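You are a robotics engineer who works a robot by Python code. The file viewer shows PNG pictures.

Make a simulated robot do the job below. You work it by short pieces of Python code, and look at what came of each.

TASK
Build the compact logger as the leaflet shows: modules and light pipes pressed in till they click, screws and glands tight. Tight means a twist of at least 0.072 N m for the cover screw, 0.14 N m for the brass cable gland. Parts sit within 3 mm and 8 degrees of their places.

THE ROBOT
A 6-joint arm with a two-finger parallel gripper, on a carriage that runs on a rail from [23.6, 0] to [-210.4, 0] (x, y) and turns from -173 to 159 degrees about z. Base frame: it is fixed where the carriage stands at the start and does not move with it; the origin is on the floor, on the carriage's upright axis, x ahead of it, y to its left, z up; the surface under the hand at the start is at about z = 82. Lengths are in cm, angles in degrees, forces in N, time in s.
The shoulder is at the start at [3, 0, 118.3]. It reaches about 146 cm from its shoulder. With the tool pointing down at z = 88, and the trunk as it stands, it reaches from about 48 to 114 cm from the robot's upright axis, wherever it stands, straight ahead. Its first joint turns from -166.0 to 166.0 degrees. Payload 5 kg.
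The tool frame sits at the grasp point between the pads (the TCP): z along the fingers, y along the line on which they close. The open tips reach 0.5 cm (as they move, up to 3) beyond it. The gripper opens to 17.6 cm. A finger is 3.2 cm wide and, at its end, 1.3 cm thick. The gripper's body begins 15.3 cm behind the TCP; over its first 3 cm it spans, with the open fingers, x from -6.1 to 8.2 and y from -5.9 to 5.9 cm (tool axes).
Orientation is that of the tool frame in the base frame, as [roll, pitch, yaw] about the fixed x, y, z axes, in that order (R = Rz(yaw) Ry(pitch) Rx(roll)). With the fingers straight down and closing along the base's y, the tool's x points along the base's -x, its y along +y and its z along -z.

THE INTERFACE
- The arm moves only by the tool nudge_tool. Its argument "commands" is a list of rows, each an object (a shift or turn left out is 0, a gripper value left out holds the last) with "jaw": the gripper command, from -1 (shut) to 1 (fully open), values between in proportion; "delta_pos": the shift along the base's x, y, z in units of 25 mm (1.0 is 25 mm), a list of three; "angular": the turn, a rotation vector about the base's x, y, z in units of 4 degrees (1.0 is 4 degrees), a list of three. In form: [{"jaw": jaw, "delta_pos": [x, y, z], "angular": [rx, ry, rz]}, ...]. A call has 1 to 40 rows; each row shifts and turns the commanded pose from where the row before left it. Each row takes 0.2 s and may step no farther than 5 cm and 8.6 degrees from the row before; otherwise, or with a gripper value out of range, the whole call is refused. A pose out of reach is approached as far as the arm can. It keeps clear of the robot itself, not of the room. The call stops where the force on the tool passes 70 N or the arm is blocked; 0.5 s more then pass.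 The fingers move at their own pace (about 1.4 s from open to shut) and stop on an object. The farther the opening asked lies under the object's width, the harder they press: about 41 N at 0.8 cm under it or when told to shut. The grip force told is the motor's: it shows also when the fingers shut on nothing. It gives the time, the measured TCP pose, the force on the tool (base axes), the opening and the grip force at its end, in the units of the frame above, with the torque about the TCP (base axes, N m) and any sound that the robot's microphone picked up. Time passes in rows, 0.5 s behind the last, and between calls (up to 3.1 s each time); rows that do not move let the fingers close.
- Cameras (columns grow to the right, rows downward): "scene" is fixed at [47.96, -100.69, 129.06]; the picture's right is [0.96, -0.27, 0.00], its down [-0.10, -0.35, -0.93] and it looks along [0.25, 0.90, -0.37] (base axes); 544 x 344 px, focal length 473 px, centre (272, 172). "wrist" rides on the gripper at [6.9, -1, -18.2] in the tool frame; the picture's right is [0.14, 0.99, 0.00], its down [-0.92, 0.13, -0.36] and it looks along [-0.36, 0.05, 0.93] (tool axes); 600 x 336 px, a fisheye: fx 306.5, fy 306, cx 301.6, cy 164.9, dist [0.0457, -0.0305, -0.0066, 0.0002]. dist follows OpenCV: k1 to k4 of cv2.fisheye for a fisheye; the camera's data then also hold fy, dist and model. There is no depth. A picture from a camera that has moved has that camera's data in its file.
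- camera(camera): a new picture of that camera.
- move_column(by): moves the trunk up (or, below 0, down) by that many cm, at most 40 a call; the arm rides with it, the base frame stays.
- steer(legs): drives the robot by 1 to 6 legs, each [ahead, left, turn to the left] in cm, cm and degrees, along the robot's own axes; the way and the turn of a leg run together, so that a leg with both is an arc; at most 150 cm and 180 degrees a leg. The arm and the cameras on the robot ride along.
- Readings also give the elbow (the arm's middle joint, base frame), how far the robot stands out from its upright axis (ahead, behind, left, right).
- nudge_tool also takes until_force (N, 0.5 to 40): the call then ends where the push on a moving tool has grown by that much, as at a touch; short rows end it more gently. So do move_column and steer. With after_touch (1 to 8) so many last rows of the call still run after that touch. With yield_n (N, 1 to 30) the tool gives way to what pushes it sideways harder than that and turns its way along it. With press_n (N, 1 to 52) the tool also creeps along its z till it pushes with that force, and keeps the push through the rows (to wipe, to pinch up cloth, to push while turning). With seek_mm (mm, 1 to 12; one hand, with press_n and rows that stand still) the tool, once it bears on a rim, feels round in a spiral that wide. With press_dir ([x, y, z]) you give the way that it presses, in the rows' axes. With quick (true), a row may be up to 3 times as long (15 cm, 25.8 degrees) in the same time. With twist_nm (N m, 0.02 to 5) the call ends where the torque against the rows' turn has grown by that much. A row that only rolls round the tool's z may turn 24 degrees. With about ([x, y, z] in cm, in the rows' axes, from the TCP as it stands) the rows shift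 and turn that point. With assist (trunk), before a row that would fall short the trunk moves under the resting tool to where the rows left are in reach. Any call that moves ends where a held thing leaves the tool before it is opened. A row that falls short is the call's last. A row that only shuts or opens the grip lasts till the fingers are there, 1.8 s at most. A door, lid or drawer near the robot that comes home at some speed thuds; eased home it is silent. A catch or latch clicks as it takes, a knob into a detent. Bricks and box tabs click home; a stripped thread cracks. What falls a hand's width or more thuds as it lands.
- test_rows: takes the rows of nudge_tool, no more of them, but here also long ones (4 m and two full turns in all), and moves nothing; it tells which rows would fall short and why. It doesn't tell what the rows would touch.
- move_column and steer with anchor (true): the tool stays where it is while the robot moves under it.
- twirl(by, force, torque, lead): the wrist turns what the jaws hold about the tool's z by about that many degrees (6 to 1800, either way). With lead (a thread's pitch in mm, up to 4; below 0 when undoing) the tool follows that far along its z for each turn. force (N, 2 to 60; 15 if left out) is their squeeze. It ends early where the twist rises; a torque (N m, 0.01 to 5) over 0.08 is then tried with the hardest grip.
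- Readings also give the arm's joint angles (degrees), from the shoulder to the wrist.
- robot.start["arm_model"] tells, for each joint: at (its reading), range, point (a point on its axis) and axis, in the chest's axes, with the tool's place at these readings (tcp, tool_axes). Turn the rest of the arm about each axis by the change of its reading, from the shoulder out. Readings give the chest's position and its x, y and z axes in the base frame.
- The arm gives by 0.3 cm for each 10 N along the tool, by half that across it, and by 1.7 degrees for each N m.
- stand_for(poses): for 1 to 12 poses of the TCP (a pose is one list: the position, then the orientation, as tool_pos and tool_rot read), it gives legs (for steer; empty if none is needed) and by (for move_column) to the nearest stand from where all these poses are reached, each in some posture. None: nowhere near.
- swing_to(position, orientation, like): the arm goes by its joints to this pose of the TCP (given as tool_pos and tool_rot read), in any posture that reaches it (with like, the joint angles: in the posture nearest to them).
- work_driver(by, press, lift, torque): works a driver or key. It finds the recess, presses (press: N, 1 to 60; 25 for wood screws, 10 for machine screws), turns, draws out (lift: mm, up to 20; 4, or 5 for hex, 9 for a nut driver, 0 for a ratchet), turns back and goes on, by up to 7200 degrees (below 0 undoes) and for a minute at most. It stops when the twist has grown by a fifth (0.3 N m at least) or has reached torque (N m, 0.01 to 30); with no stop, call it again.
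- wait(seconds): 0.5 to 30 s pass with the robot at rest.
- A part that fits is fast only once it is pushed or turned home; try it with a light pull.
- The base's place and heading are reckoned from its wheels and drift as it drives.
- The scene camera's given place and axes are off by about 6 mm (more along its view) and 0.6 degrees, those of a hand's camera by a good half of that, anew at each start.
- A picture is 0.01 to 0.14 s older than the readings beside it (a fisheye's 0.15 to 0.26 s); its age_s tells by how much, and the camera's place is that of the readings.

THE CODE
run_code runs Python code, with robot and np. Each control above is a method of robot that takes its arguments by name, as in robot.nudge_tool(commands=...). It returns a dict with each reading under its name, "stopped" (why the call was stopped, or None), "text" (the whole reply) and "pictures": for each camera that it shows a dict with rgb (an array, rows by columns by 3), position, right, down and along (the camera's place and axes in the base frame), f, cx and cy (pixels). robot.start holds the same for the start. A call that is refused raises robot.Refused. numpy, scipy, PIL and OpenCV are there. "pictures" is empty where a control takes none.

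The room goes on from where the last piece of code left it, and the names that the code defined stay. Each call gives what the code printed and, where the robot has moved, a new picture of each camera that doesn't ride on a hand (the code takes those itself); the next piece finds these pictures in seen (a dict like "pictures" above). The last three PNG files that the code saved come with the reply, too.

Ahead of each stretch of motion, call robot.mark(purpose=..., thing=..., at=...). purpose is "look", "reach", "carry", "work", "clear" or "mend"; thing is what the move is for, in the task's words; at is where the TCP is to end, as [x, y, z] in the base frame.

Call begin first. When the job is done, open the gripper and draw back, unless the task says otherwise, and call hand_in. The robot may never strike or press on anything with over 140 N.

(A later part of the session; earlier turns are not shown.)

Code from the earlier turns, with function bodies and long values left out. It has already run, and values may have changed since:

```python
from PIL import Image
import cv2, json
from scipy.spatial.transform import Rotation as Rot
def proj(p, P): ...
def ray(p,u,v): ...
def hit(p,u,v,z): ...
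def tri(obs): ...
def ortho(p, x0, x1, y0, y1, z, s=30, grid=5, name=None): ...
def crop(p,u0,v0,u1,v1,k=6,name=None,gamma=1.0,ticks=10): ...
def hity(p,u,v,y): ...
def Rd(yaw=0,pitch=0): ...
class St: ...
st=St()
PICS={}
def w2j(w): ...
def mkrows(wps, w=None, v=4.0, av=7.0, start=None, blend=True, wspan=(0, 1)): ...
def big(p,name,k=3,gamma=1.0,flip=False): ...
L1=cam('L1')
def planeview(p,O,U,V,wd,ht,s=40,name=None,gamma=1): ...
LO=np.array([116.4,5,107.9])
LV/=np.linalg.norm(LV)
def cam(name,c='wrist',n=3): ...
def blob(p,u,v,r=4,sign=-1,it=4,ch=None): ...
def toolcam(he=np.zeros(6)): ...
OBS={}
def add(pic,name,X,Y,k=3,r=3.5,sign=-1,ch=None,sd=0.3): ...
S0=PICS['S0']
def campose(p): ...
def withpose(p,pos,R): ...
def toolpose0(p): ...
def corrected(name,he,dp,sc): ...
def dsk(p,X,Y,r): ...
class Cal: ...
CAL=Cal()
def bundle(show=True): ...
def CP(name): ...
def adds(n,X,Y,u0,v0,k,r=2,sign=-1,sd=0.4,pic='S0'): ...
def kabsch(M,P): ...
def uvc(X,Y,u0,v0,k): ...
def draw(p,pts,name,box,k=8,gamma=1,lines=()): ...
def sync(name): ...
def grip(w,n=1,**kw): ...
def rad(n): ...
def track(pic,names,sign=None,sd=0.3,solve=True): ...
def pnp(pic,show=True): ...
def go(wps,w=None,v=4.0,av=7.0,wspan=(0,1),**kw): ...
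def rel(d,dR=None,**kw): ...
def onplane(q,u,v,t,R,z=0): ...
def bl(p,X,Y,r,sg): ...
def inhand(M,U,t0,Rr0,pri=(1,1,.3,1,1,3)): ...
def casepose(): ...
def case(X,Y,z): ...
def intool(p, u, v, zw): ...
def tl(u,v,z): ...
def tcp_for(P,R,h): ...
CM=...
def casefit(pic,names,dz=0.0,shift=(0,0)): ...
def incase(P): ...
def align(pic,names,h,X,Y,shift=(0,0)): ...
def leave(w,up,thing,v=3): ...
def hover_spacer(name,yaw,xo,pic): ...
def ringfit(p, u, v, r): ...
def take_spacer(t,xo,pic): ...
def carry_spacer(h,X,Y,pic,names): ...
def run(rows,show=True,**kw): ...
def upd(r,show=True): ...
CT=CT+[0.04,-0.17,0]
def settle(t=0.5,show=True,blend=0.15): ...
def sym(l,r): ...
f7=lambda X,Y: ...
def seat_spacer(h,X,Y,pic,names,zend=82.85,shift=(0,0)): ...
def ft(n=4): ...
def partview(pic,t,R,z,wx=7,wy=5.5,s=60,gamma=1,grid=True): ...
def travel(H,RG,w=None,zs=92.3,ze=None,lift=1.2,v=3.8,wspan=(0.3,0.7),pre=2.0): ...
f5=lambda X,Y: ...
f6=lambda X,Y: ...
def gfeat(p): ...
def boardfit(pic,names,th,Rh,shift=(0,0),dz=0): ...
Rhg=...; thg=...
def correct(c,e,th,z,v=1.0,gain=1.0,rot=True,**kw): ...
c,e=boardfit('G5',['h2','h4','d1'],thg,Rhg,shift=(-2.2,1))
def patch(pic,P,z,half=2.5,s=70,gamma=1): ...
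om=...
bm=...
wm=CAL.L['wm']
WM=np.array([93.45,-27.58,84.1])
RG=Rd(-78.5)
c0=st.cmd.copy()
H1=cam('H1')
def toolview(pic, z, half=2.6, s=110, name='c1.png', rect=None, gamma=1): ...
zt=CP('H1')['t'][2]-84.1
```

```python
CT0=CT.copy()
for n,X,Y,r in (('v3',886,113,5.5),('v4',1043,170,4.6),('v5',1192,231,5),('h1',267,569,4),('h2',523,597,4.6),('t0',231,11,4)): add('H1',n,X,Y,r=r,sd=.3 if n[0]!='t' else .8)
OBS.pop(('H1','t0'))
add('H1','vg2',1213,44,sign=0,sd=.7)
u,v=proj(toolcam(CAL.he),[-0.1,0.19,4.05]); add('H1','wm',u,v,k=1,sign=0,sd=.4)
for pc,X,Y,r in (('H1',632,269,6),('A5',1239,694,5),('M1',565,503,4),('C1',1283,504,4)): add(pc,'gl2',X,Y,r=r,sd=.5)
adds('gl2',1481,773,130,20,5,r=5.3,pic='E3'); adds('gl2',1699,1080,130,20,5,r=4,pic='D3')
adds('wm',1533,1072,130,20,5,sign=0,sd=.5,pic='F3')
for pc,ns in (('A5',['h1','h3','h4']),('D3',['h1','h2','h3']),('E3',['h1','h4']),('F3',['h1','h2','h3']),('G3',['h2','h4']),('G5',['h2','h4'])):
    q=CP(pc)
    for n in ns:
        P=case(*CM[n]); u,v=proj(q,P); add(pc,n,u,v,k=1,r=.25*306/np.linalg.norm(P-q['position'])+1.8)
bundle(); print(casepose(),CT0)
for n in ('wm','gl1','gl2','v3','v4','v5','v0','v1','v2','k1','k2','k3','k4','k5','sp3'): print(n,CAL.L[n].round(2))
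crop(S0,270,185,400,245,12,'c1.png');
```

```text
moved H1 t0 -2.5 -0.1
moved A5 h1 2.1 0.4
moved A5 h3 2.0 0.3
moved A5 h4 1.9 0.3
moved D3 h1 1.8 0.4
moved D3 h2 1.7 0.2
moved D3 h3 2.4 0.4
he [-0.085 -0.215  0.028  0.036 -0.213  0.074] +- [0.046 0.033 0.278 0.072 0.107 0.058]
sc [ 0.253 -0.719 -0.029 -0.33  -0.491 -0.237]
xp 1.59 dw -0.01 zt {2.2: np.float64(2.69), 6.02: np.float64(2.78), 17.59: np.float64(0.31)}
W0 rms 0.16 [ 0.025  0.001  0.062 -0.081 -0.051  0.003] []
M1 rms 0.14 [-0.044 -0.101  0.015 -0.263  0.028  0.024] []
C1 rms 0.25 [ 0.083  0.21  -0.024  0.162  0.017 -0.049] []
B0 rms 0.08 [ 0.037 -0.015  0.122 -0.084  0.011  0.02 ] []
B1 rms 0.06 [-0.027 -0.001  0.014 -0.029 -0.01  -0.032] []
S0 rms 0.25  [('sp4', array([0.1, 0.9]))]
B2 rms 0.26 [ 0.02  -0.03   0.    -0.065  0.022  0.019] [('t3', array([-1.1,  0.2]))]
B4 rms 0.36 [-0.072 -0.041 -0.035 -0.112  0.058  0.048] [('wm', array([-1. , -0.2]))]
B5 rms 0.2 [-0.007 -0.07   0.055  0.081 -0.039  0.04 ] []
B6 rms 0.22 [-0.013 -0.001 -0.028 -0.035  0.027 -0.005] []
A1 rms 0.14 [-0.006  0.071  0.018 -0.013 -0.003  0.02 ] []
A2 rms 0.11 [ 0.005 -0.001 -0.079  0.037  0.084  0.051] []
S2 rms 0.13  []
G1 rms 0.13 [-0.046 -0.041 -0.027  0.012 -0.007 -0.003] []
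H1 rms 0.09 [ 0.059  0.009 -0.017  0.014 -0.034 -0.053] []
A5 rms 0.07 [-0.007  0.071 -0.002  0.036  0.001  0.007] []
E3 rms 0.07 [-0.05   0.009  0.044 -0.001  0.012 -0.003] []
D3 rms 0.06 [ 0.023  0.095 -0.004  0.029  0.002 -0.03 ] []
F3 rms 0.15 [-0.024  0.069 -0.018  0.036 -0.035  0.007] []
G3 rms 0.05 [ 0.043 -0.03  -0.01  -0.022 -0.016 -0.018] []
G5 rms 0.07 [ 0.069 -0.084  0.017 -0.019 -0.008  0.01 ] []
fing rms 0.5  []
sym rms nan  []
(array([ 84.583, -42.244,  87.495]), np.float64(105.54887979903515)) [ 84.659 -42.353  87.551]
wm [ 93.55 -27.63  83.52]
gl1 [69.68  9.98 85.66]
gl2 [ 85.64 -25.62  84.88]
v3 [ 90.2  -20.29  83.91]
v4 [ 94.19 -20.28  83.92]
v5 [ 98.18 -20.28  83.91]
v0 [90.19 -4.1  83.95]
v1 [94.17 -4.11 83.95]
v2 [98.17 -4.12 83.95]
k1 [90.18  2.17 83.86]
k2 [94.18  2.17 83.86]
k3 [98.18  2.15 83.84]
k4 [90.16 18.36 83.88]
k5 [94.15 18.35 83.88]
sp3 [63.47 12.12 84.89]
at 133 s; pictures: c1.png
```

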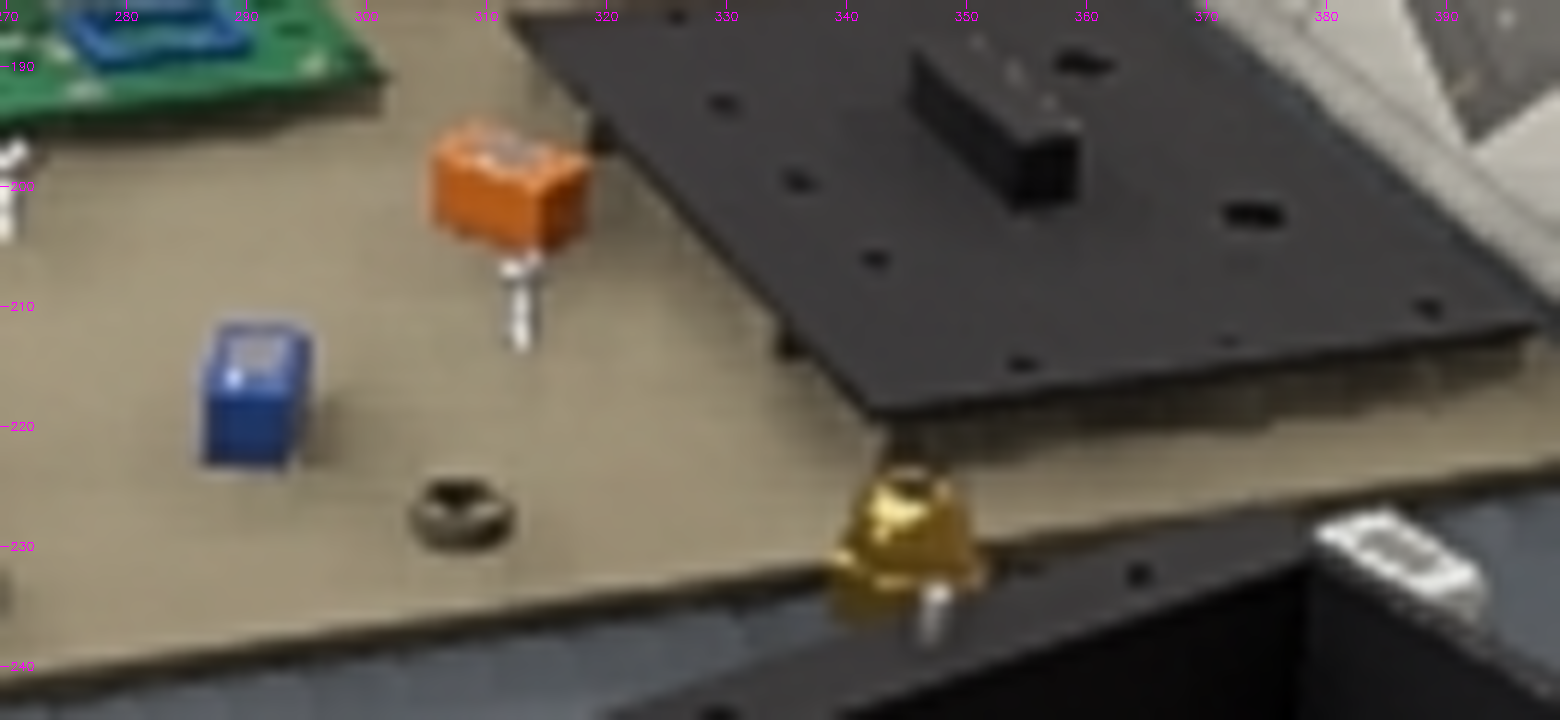

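```python
CT,CY=casepose(); RCASE=Rot.from_euler('z',CY,degrees=True); RP=Rd(CY-90)
for n in ('h1','h2','h3','h4'): CM[n]=CM[n][:2]+(87.5,)
for n in ('p1','p2','p3','p4'): CM[n]=CM[n][:2]+(86.2,)
for n in ('d1','d2'): CM[n]=CM[n][:2]+(88.36,)
q=CP('H1'); t=q['Rt'].inv().apply(CAL.L['wm']-q['t']); print(t)
dz=t[2]-1.95
dd=st.cR.apply([t[0]*0.7,t[1]*0.7,0])
go([(st.cmd+dd+[0,0,-dz*.4],Rot.from_euler('z',1.3,degrees=True)*st.cR),(st.cmd+dd+[0,0,-dz],None)],w=2.5,v=0.9); settle(show=False)
H2=cam('H2'); zt=CP('H2')['t'][2]-83.52; toolview('H2',zt,s=160);
```

```text
[-0.227  0.237  4.616]
t 135.0 pos [93.75, -27.67, 85.17] rot [-179.6, 0.1, 102.8] F [-0.4, -1.3, -1.0] M [0.03, -0.01, 0.0] w 2.46 gf 0.1 stop  []
at 136 s; pictures: scene, c1.png
```

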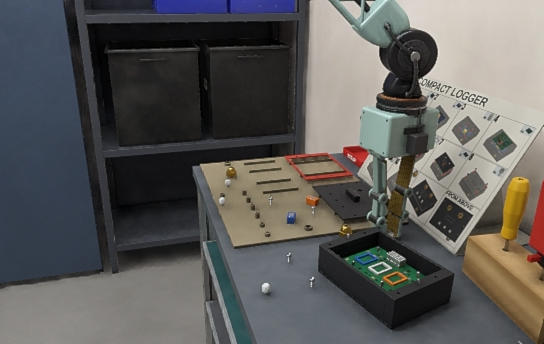

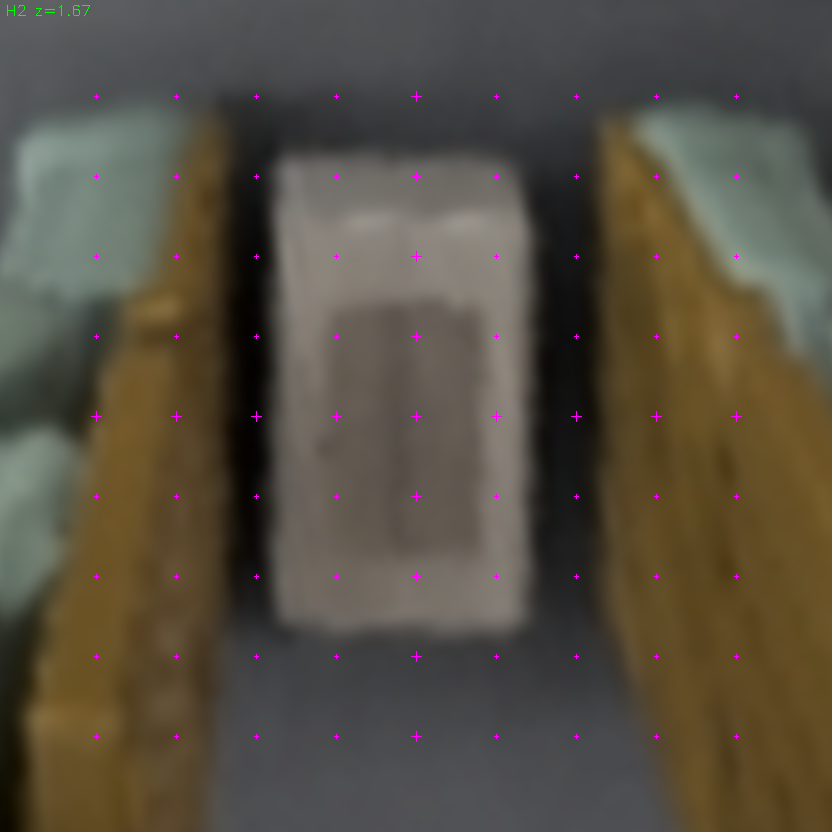

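```python
rel([0,0,0.3],v=0.4,show=False)
robot.mark(purpose='carry',thing='white module',at=case(0,0.45,89).tolist())
grip(0.6); settle(show=False)
H3=cam('H3'); zt=CP('H3')['t'][2]-83.52; print(st.cmd,zt)
toolview('H3',zt,s=160,rect=(-0.08,0,0,2.5,1.55));
```

```text
t 136.9 pos [93.62, -27.62, 85.65] rot [-179.6, 0.1, 102.8] F [0.3, 0.2, -0.4] M [0.0, 0.03, 0.01] w 1.6 gf 35.9 stop  ['mean force: [0.11, -0.09, -0.13]']
[ 93.635 -27.674  85.579] 2.1138007784803534
at 137 s; pictures: scene, c1.png
```

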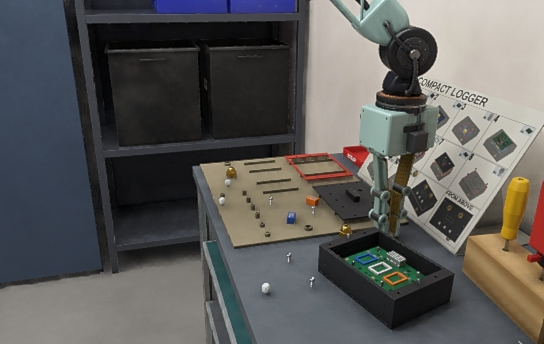

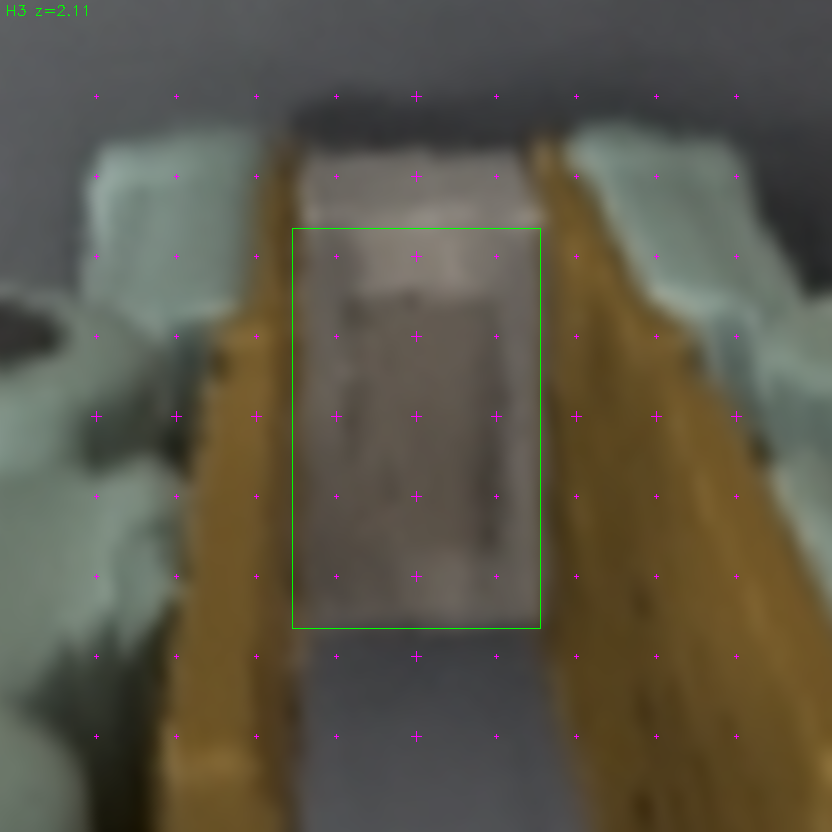

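```python
hm=np.array([-0.02,0.03,3.6])
T=tcp_for(case(0,0.45,86.9),RP,hm); c0=st.cmd.copy()
go([(c0+[0,0,4.5],st.cR),([92,-30,93.3],Rd(-62)),([T[0]+1,T[1]+1.5,93.5],Rd(5)),(T+[0,0,1.6],RP),(T,RP)],v=3,show=False); settle()
H4=cam('H4'); q=casefit('H4',['h1','h3','d1','d2']); print(incase(q['t']+q['Rt'].apply(hm)),(RCASE.inv()*q['Rt']).as_euler('xyz',degrees=True))
draw(q,[case(*CM[n]) for n in CM],'c2.png',(150,20,450,220),k=6,gamma=.7)
Image.fromarray(partview('H4',case(0,0,0),RCASE,86.12,s=100)).save('c1.png')
```

```text
t 142.0 pos [83.95, -42.28, 90.67] rot [-179.7, 0.1, -164.2] F [0.0, 0.2, 0.6] M [-0.03, -0.03, -0.01] w 1.6 gf 35.2 stop  ['mean force: [0.2, -0.07, -0.37]']
H4 dp [0.043 0.122 0.018 0.006 0.005 0.004] res {'h1': [0.1, -0.0], 'h3': [-0.0, 0.0], 'd1': [-0.2, 0.2], 'd2': [0.0, 0.1]}
[ 0.21   0.494 87.056] [-179.598    0.093   90.191]
at 142 s; pictures: scene, c2.png, c1.png
```

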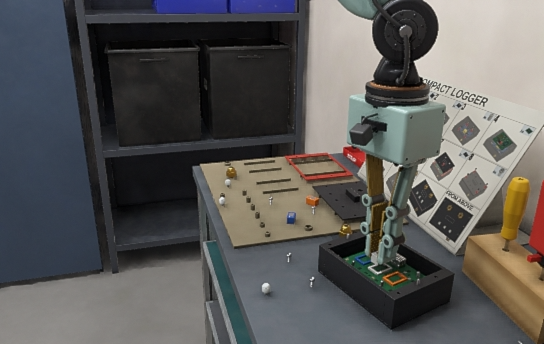

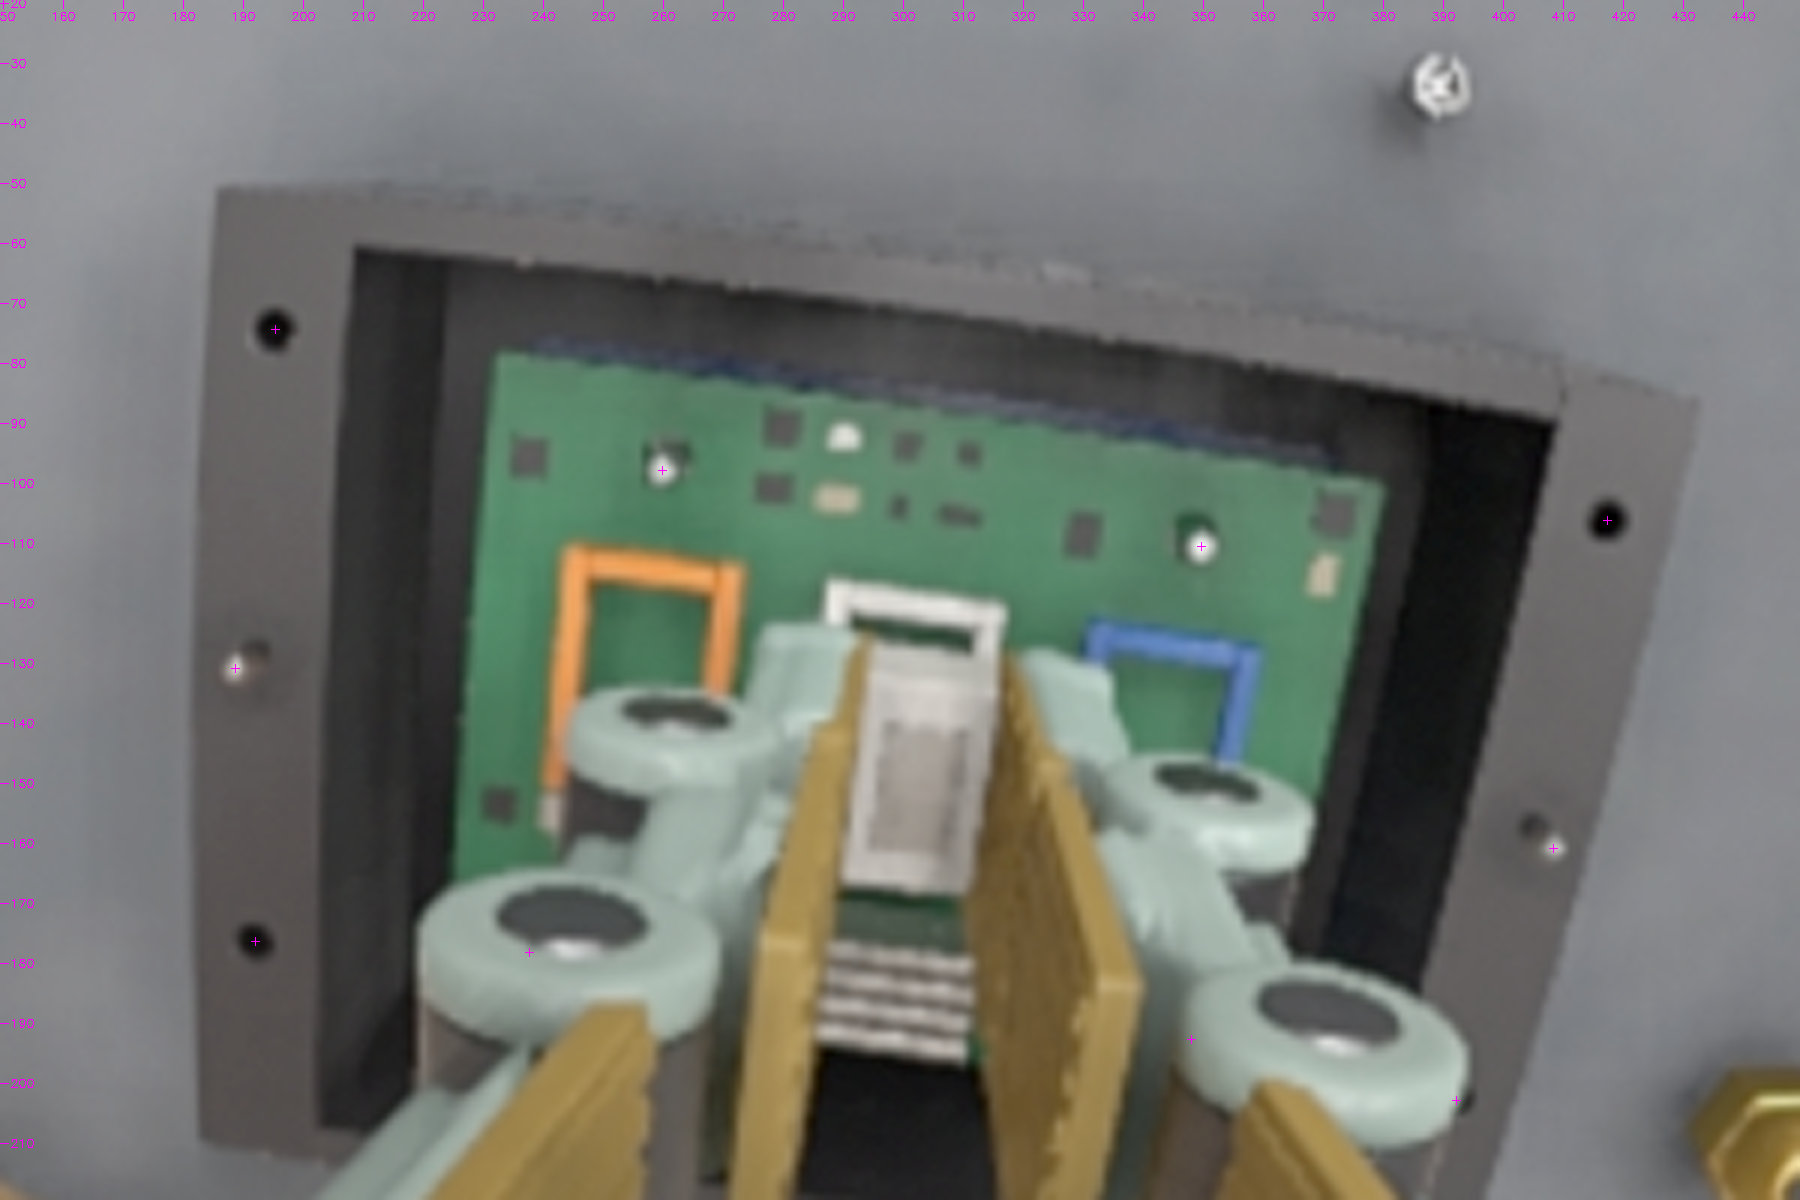

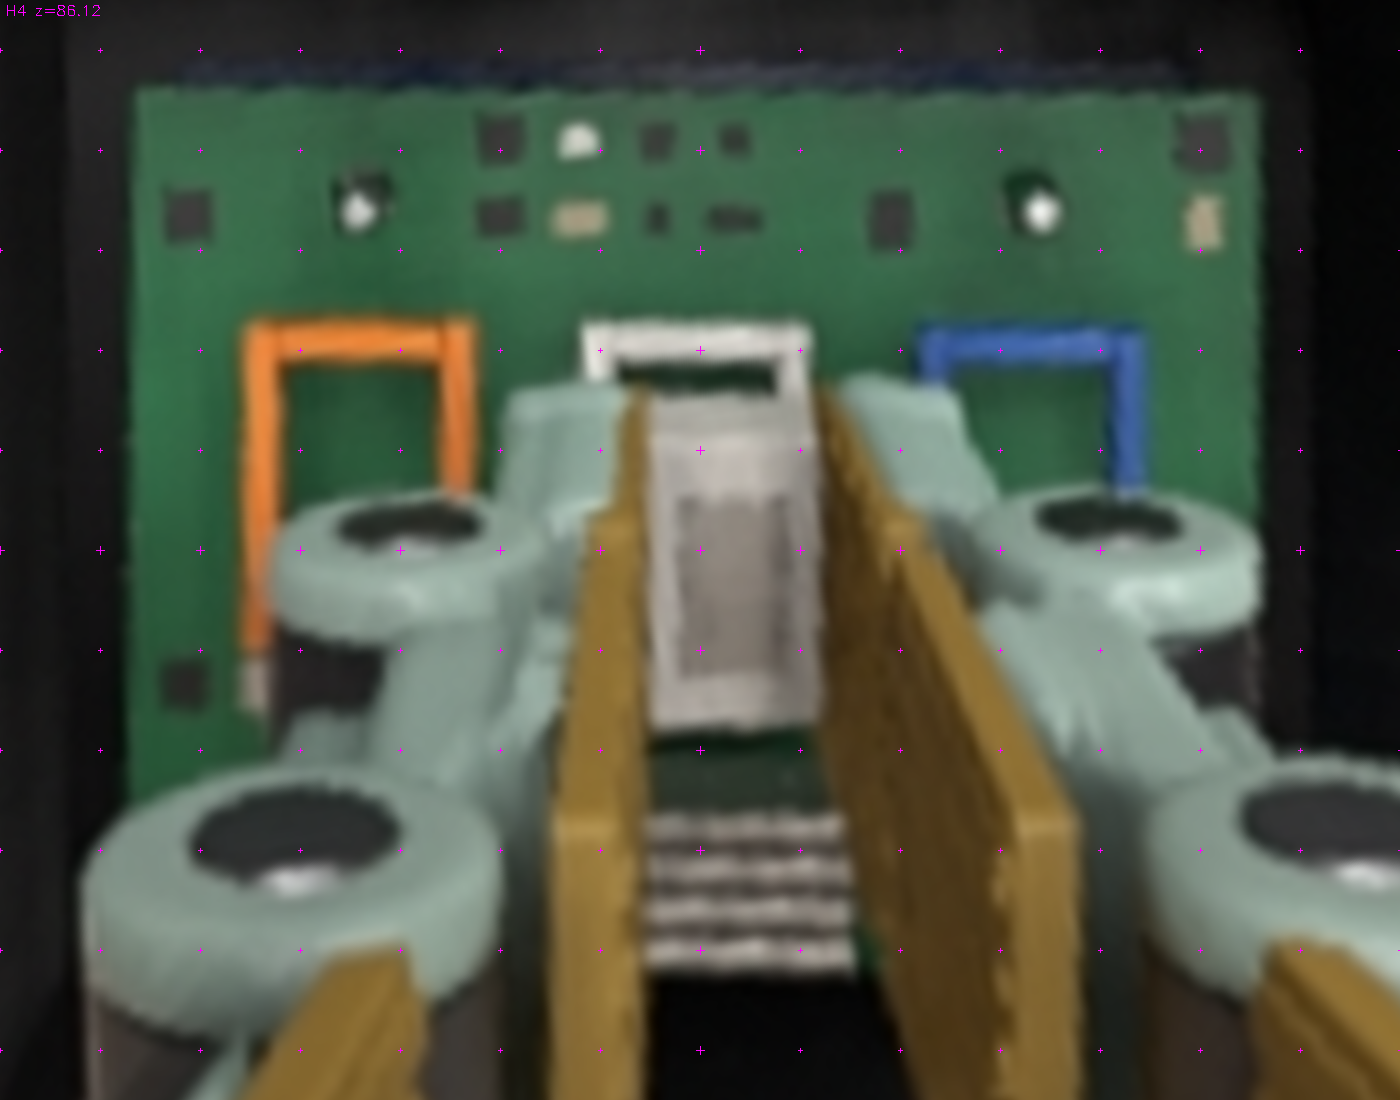

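```python
SOCK={'w':(-0.04,0.53),'o':(-3.42,0.57),'b':(3.35,0.50)}
def modfit(pic,names,hm,S):
    q=casefit(pic,names); c=incase(q['t']+q['Rt'].apply(hm)); e=(RCASE.inv()*q['Rt']).as_euler('xyz',degrees=True)
    c[:2]-=S; e[2]-=89.5; print('off',c,'angles',e); return c,e
c,e=modfit('H4',['h1','h3','h4','d1','d2'],hm,SOCK['w'])
correct(c,e,hm,86.4,v=0.3,gain=0.85,show=False); settle(show=False)
H5=cam('H5'); c,e=modfit('H5',['h1','h3','h4','d1','d2'],hm,SOCK['w'])
Image.fromarray(partview('H5',case(0,0,0),RCASE,86.12,wx=5,wy=3.5,s=140)).save('c1.png')
```

```text
H4 dp [0.044 0.121 0.021 0.004 0.001 0.002] res {'h1': [0.1, -0.0], 'h3': [0.0, 0.0], 'h4': [-0.0, 0.0], 'd1': [-0.2, 0.2], 'd2': [0.0, 0.1]}
off [ 0.248 -0.037 87.059] angles [-179.595    0.097    0.689]
H5 dp [-0.131  0.062  0.018  0.005  0.01  -0.08 ] res {'h1': [0.1, 0.1], 'h3': [-0.0, -0.0], 'h4': [-0.0, -0.0], 'd1': [0.0, -0.2], 'd2': [0.1, 0.1]}
off [-0.038 -0.105 86.522] angles [-179.68     0.087    0.229]
at 144 s; pictures: scene, c1.png
```

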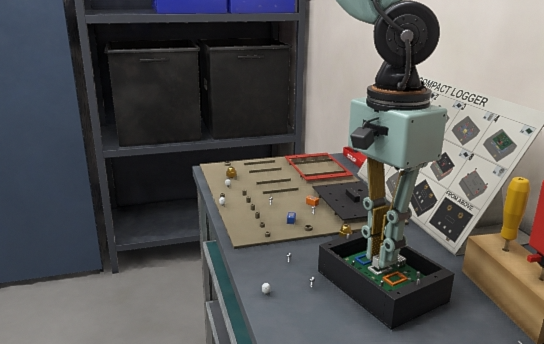

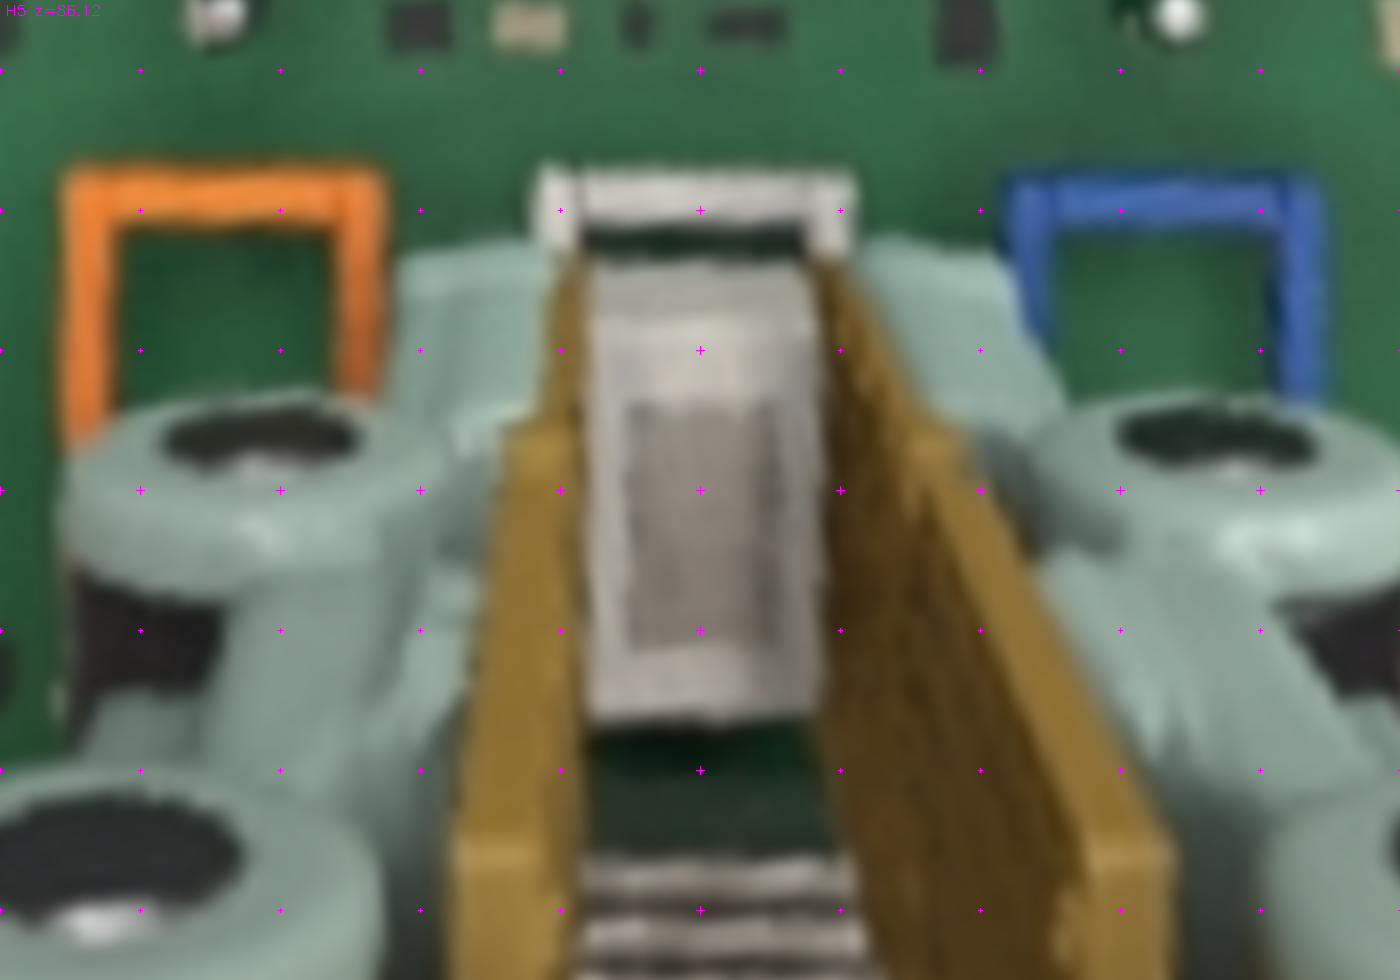

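```python
robot.mark(purpose='work',thing='white module',at=case(0,0.53,89.2).tolist())
correct(c,e,hm,85.4,v=0.2,gain=0.7,rot=False,until_force=6); settle()
H6=cam('H6'); c,e=modfit('H6',['h1','h3','h4','d1','d2'],hm,SOCK['w'])
Image.fromarray(partview('H6',case(0,0,0),RCASE,86.12,wx=5,wy=3.5,s=140)).save('c1.png')
```

```text
t 145.7 pos [84.11, -42.6, 89.25] rot [179.9, 0.1, -164.7] F [-0.2, 0.5, 0.1] M [0.04, 0.01, 0.0] w 1.6 gf 35.8 stop stopped in row 8: the force on the tool changed by as much as was aske ['heard: snap']
t 146.2 pos [84.11, -42.6, 89.25] rot [179.9, 0.1, -164.7] F [-0.8, -0.3, 0.6] M [0.06, 0.02, 0.03] w 1.6 gf 35.6 stop  ['mean force: [-0.43, -0.28, 0.61]']
H6 dp [-0.028  0.115  0.043  0.008  0.026  0.07 ] res {'h1': [0.1, 0.0], 'h3': [-0.2, 0.1], 'h4': [0.1, -0.0], 'd1': [0.0, 0.1], 'd2': [0.0, -0.1]}
off [-0.012 -0.068 85.664] angles [179.834   0.141   0.221]
at 146 s; pictures: scene, c1.png
```

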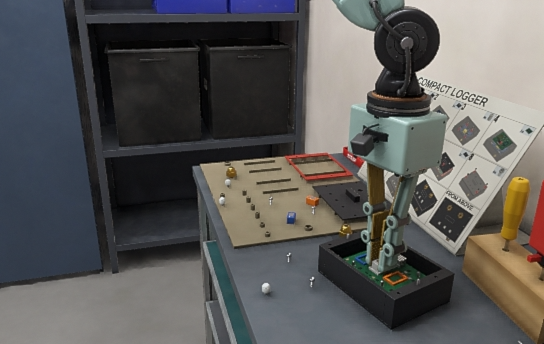

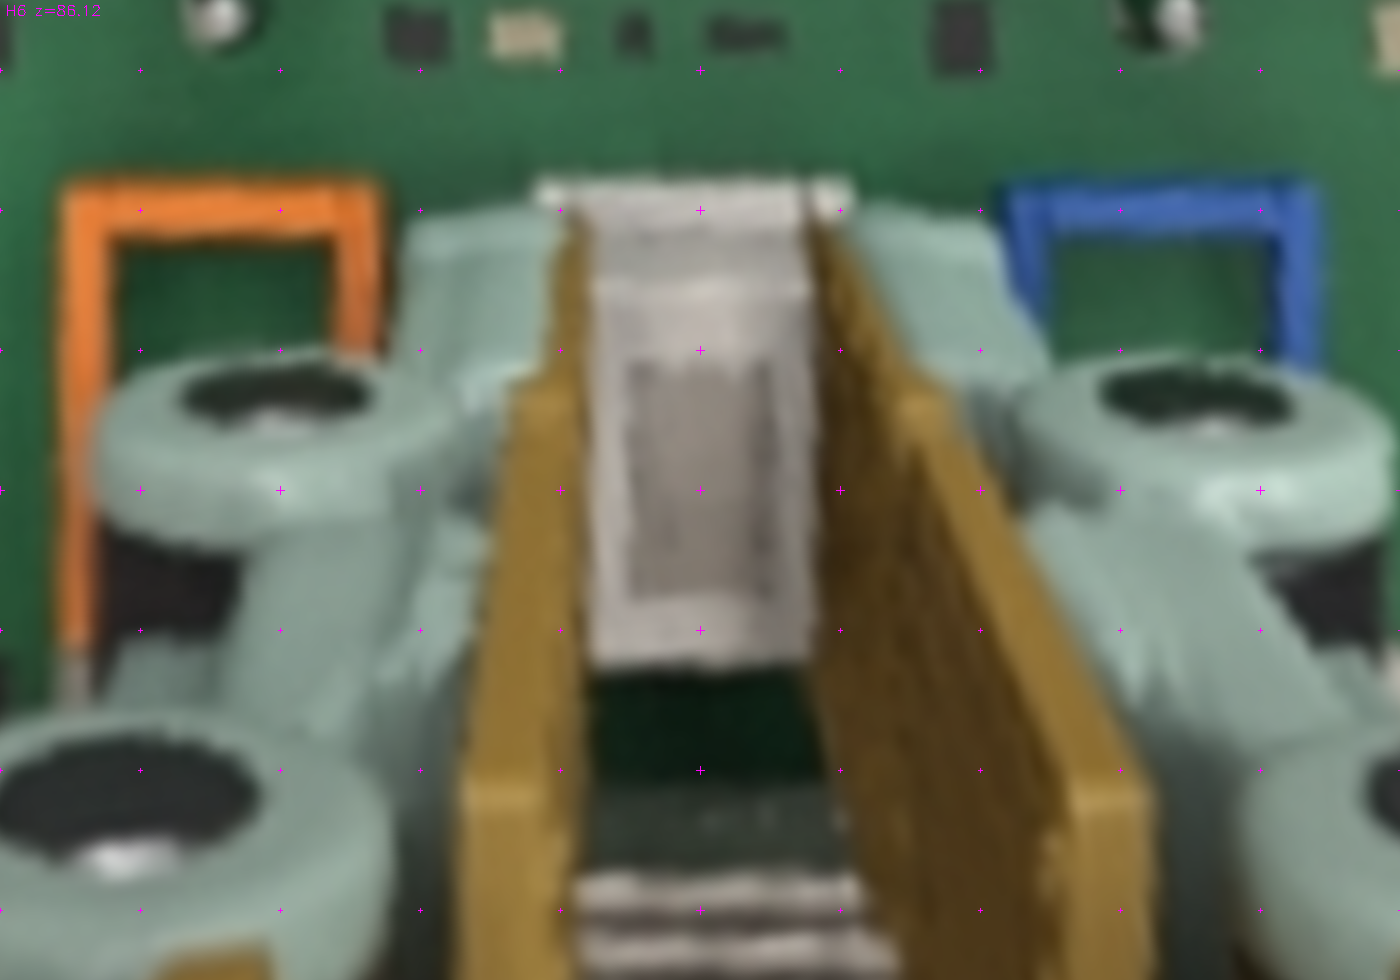

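```python
leave(2.3,4,'white module')
OM=om[0].copy(); RG=Rd(-57.6)
robot.mark(purpose='reach',thing='orange module',at=[OM[0],OM[1],86.4])
travel(np.array([OM[0],OM[1],88.4]),RG,w=3.2)
O1=cam('O1'); big(O1,'c2.png',gamma=.8); zt=CP('O1')['t'][2]-84.4; toolview('O1',zt,s=160); print(st.cmd)
```

```text
t 151.2 pos [84.05, -10.46, 88.44] rot [-179.6, -0.1, 122.4] F [-1.1, -0.2, -0.4] M [0.01, 0.02, 0.0] w 3.13 gf 0.2 stop  ['mean force: [0.06, -0.12, 0.18]']
[ 84.159 -10.464  88.406]
at 151 s; pictures: scene, c2.png, c1.png
```

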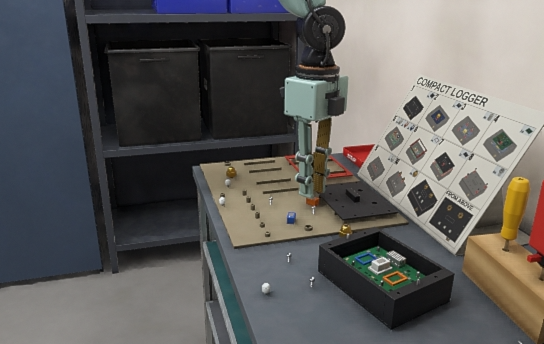

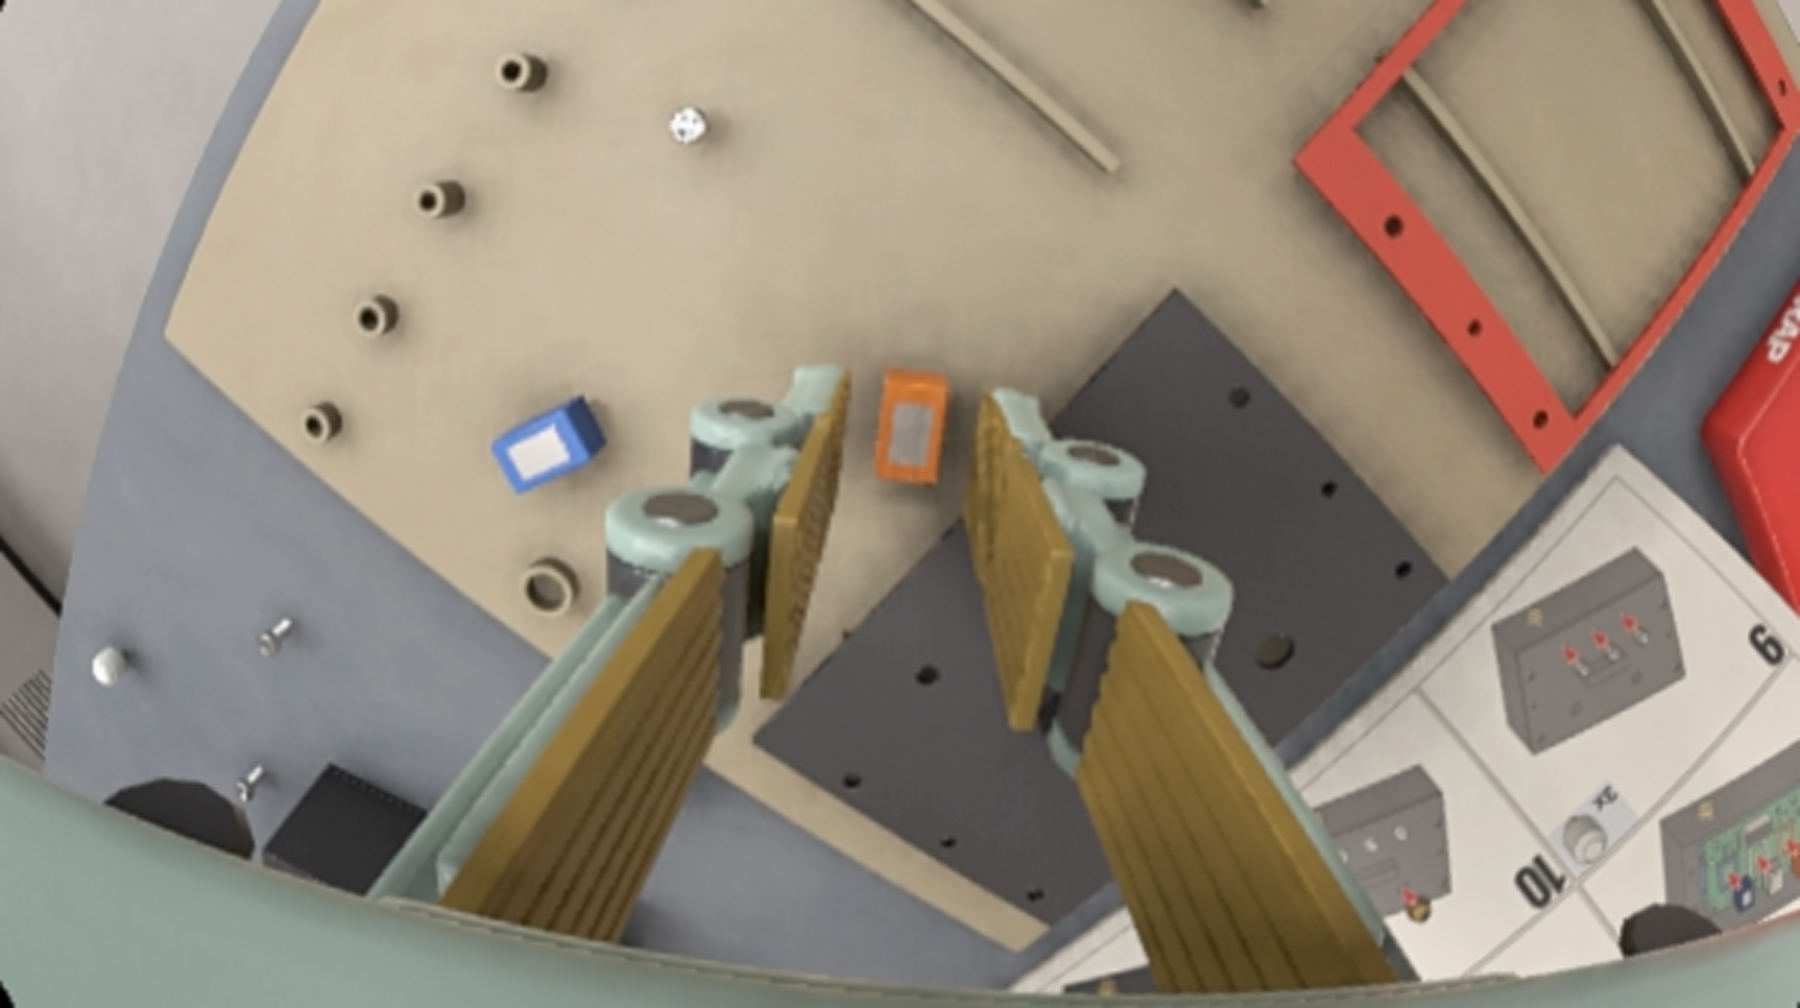

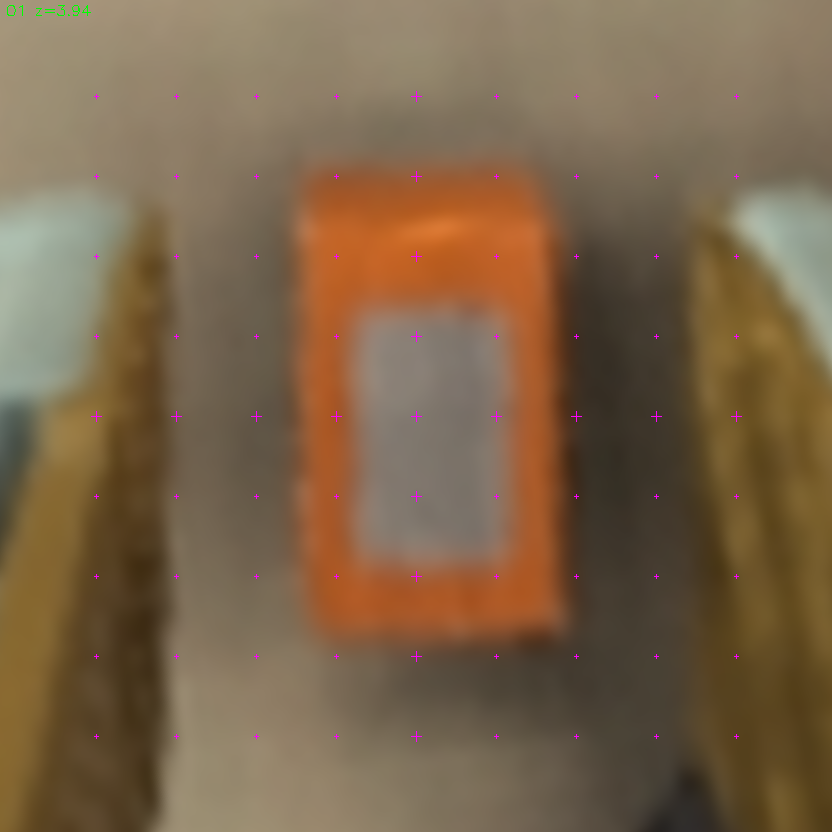

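```python
def take_mod(t,dyaw,ztop,pic,thing,S):
    dd=st.cR.apply([t[0]*0.7,t[1]*0.7,0]); dz=ztop+2.12-st.cmd[2]
    go([(st.cmd+dd+[0,0,dz*.4],Rot.from_euler('z',dyaw,degrees=True)*st.cR),(st.cmd+dd+[0,0,dz],None)],w=2.5,v=0.8); 
    if not (1.75<st.pos[2]-ztop<2.3): print('height off'); return
    robot.mark(purpose='carry',thing=thing,at=case(*S,89.3).tolist())
    grip(0.6); cam(pic); zt=CP(pic)['t'][2]-ztop; toolview(pic,zt,s=160,rect=(0,0,0,2.6,1.6)); return zt
zt=take_mod((-0.11,0.10),0.5,84.38,'O2','orange module',SOCK['o'])
```

```text
t 152.5 pos [84.49, -10.56, 86.81] rot [179.9, 0.2, 123.0] F [1.8, 0.0, 8.0] M [0.01, -0.24, 0.04] w 2.52 gf 0.0 stop  []
height off
at 153 s; pictures: scene
```

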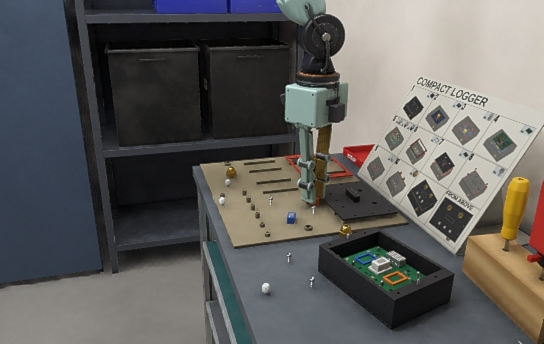

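```python
robot.mark(purpose='mend',thing='orange module',at=[83.9,-9.9,86.6])
sh=st.cR.apply([0.8,0,0])
go([(st.cmd+[0,0,0.6],st.cR),(st.cmd+sh+[0,0,0.65],st.cR)],w=2.2,v=0.4); settle()
O2=cam('O2'); zt=CP('O2')['t'][2]-84.38; toolview('O2',zt,half=3.6,s=120)
draw(CP('O2'),[CAL.L[n] for n in ('v0','v1','v2','v3','v4','v5','vl3','k1','k2','t0','t1','t2','t3')],'c2.png',(80,0,560,336),k=3.5)
```

```text
t 154.2 pos [83.74, -9.77, 87.06] rot [180.0, 0.3, 123.0] F [-0.7, -0.1, 0.6] M [-0.02, -0.02, -0.01] w 2.26 gf 0.0 stop  []
t 154.7 pos [83.77, -9.78, 87.06] rot [-179.8, 0.1, 123.0] F [0.1, 0.5, 0.9] M [-0.02, -0.03, 0.0] w 2.26 gf 0.0 stop  ['mean force: [-0.35, 0.1, -0.35]']
at 155 s; pictures: scene, c1.png, c2.png
```

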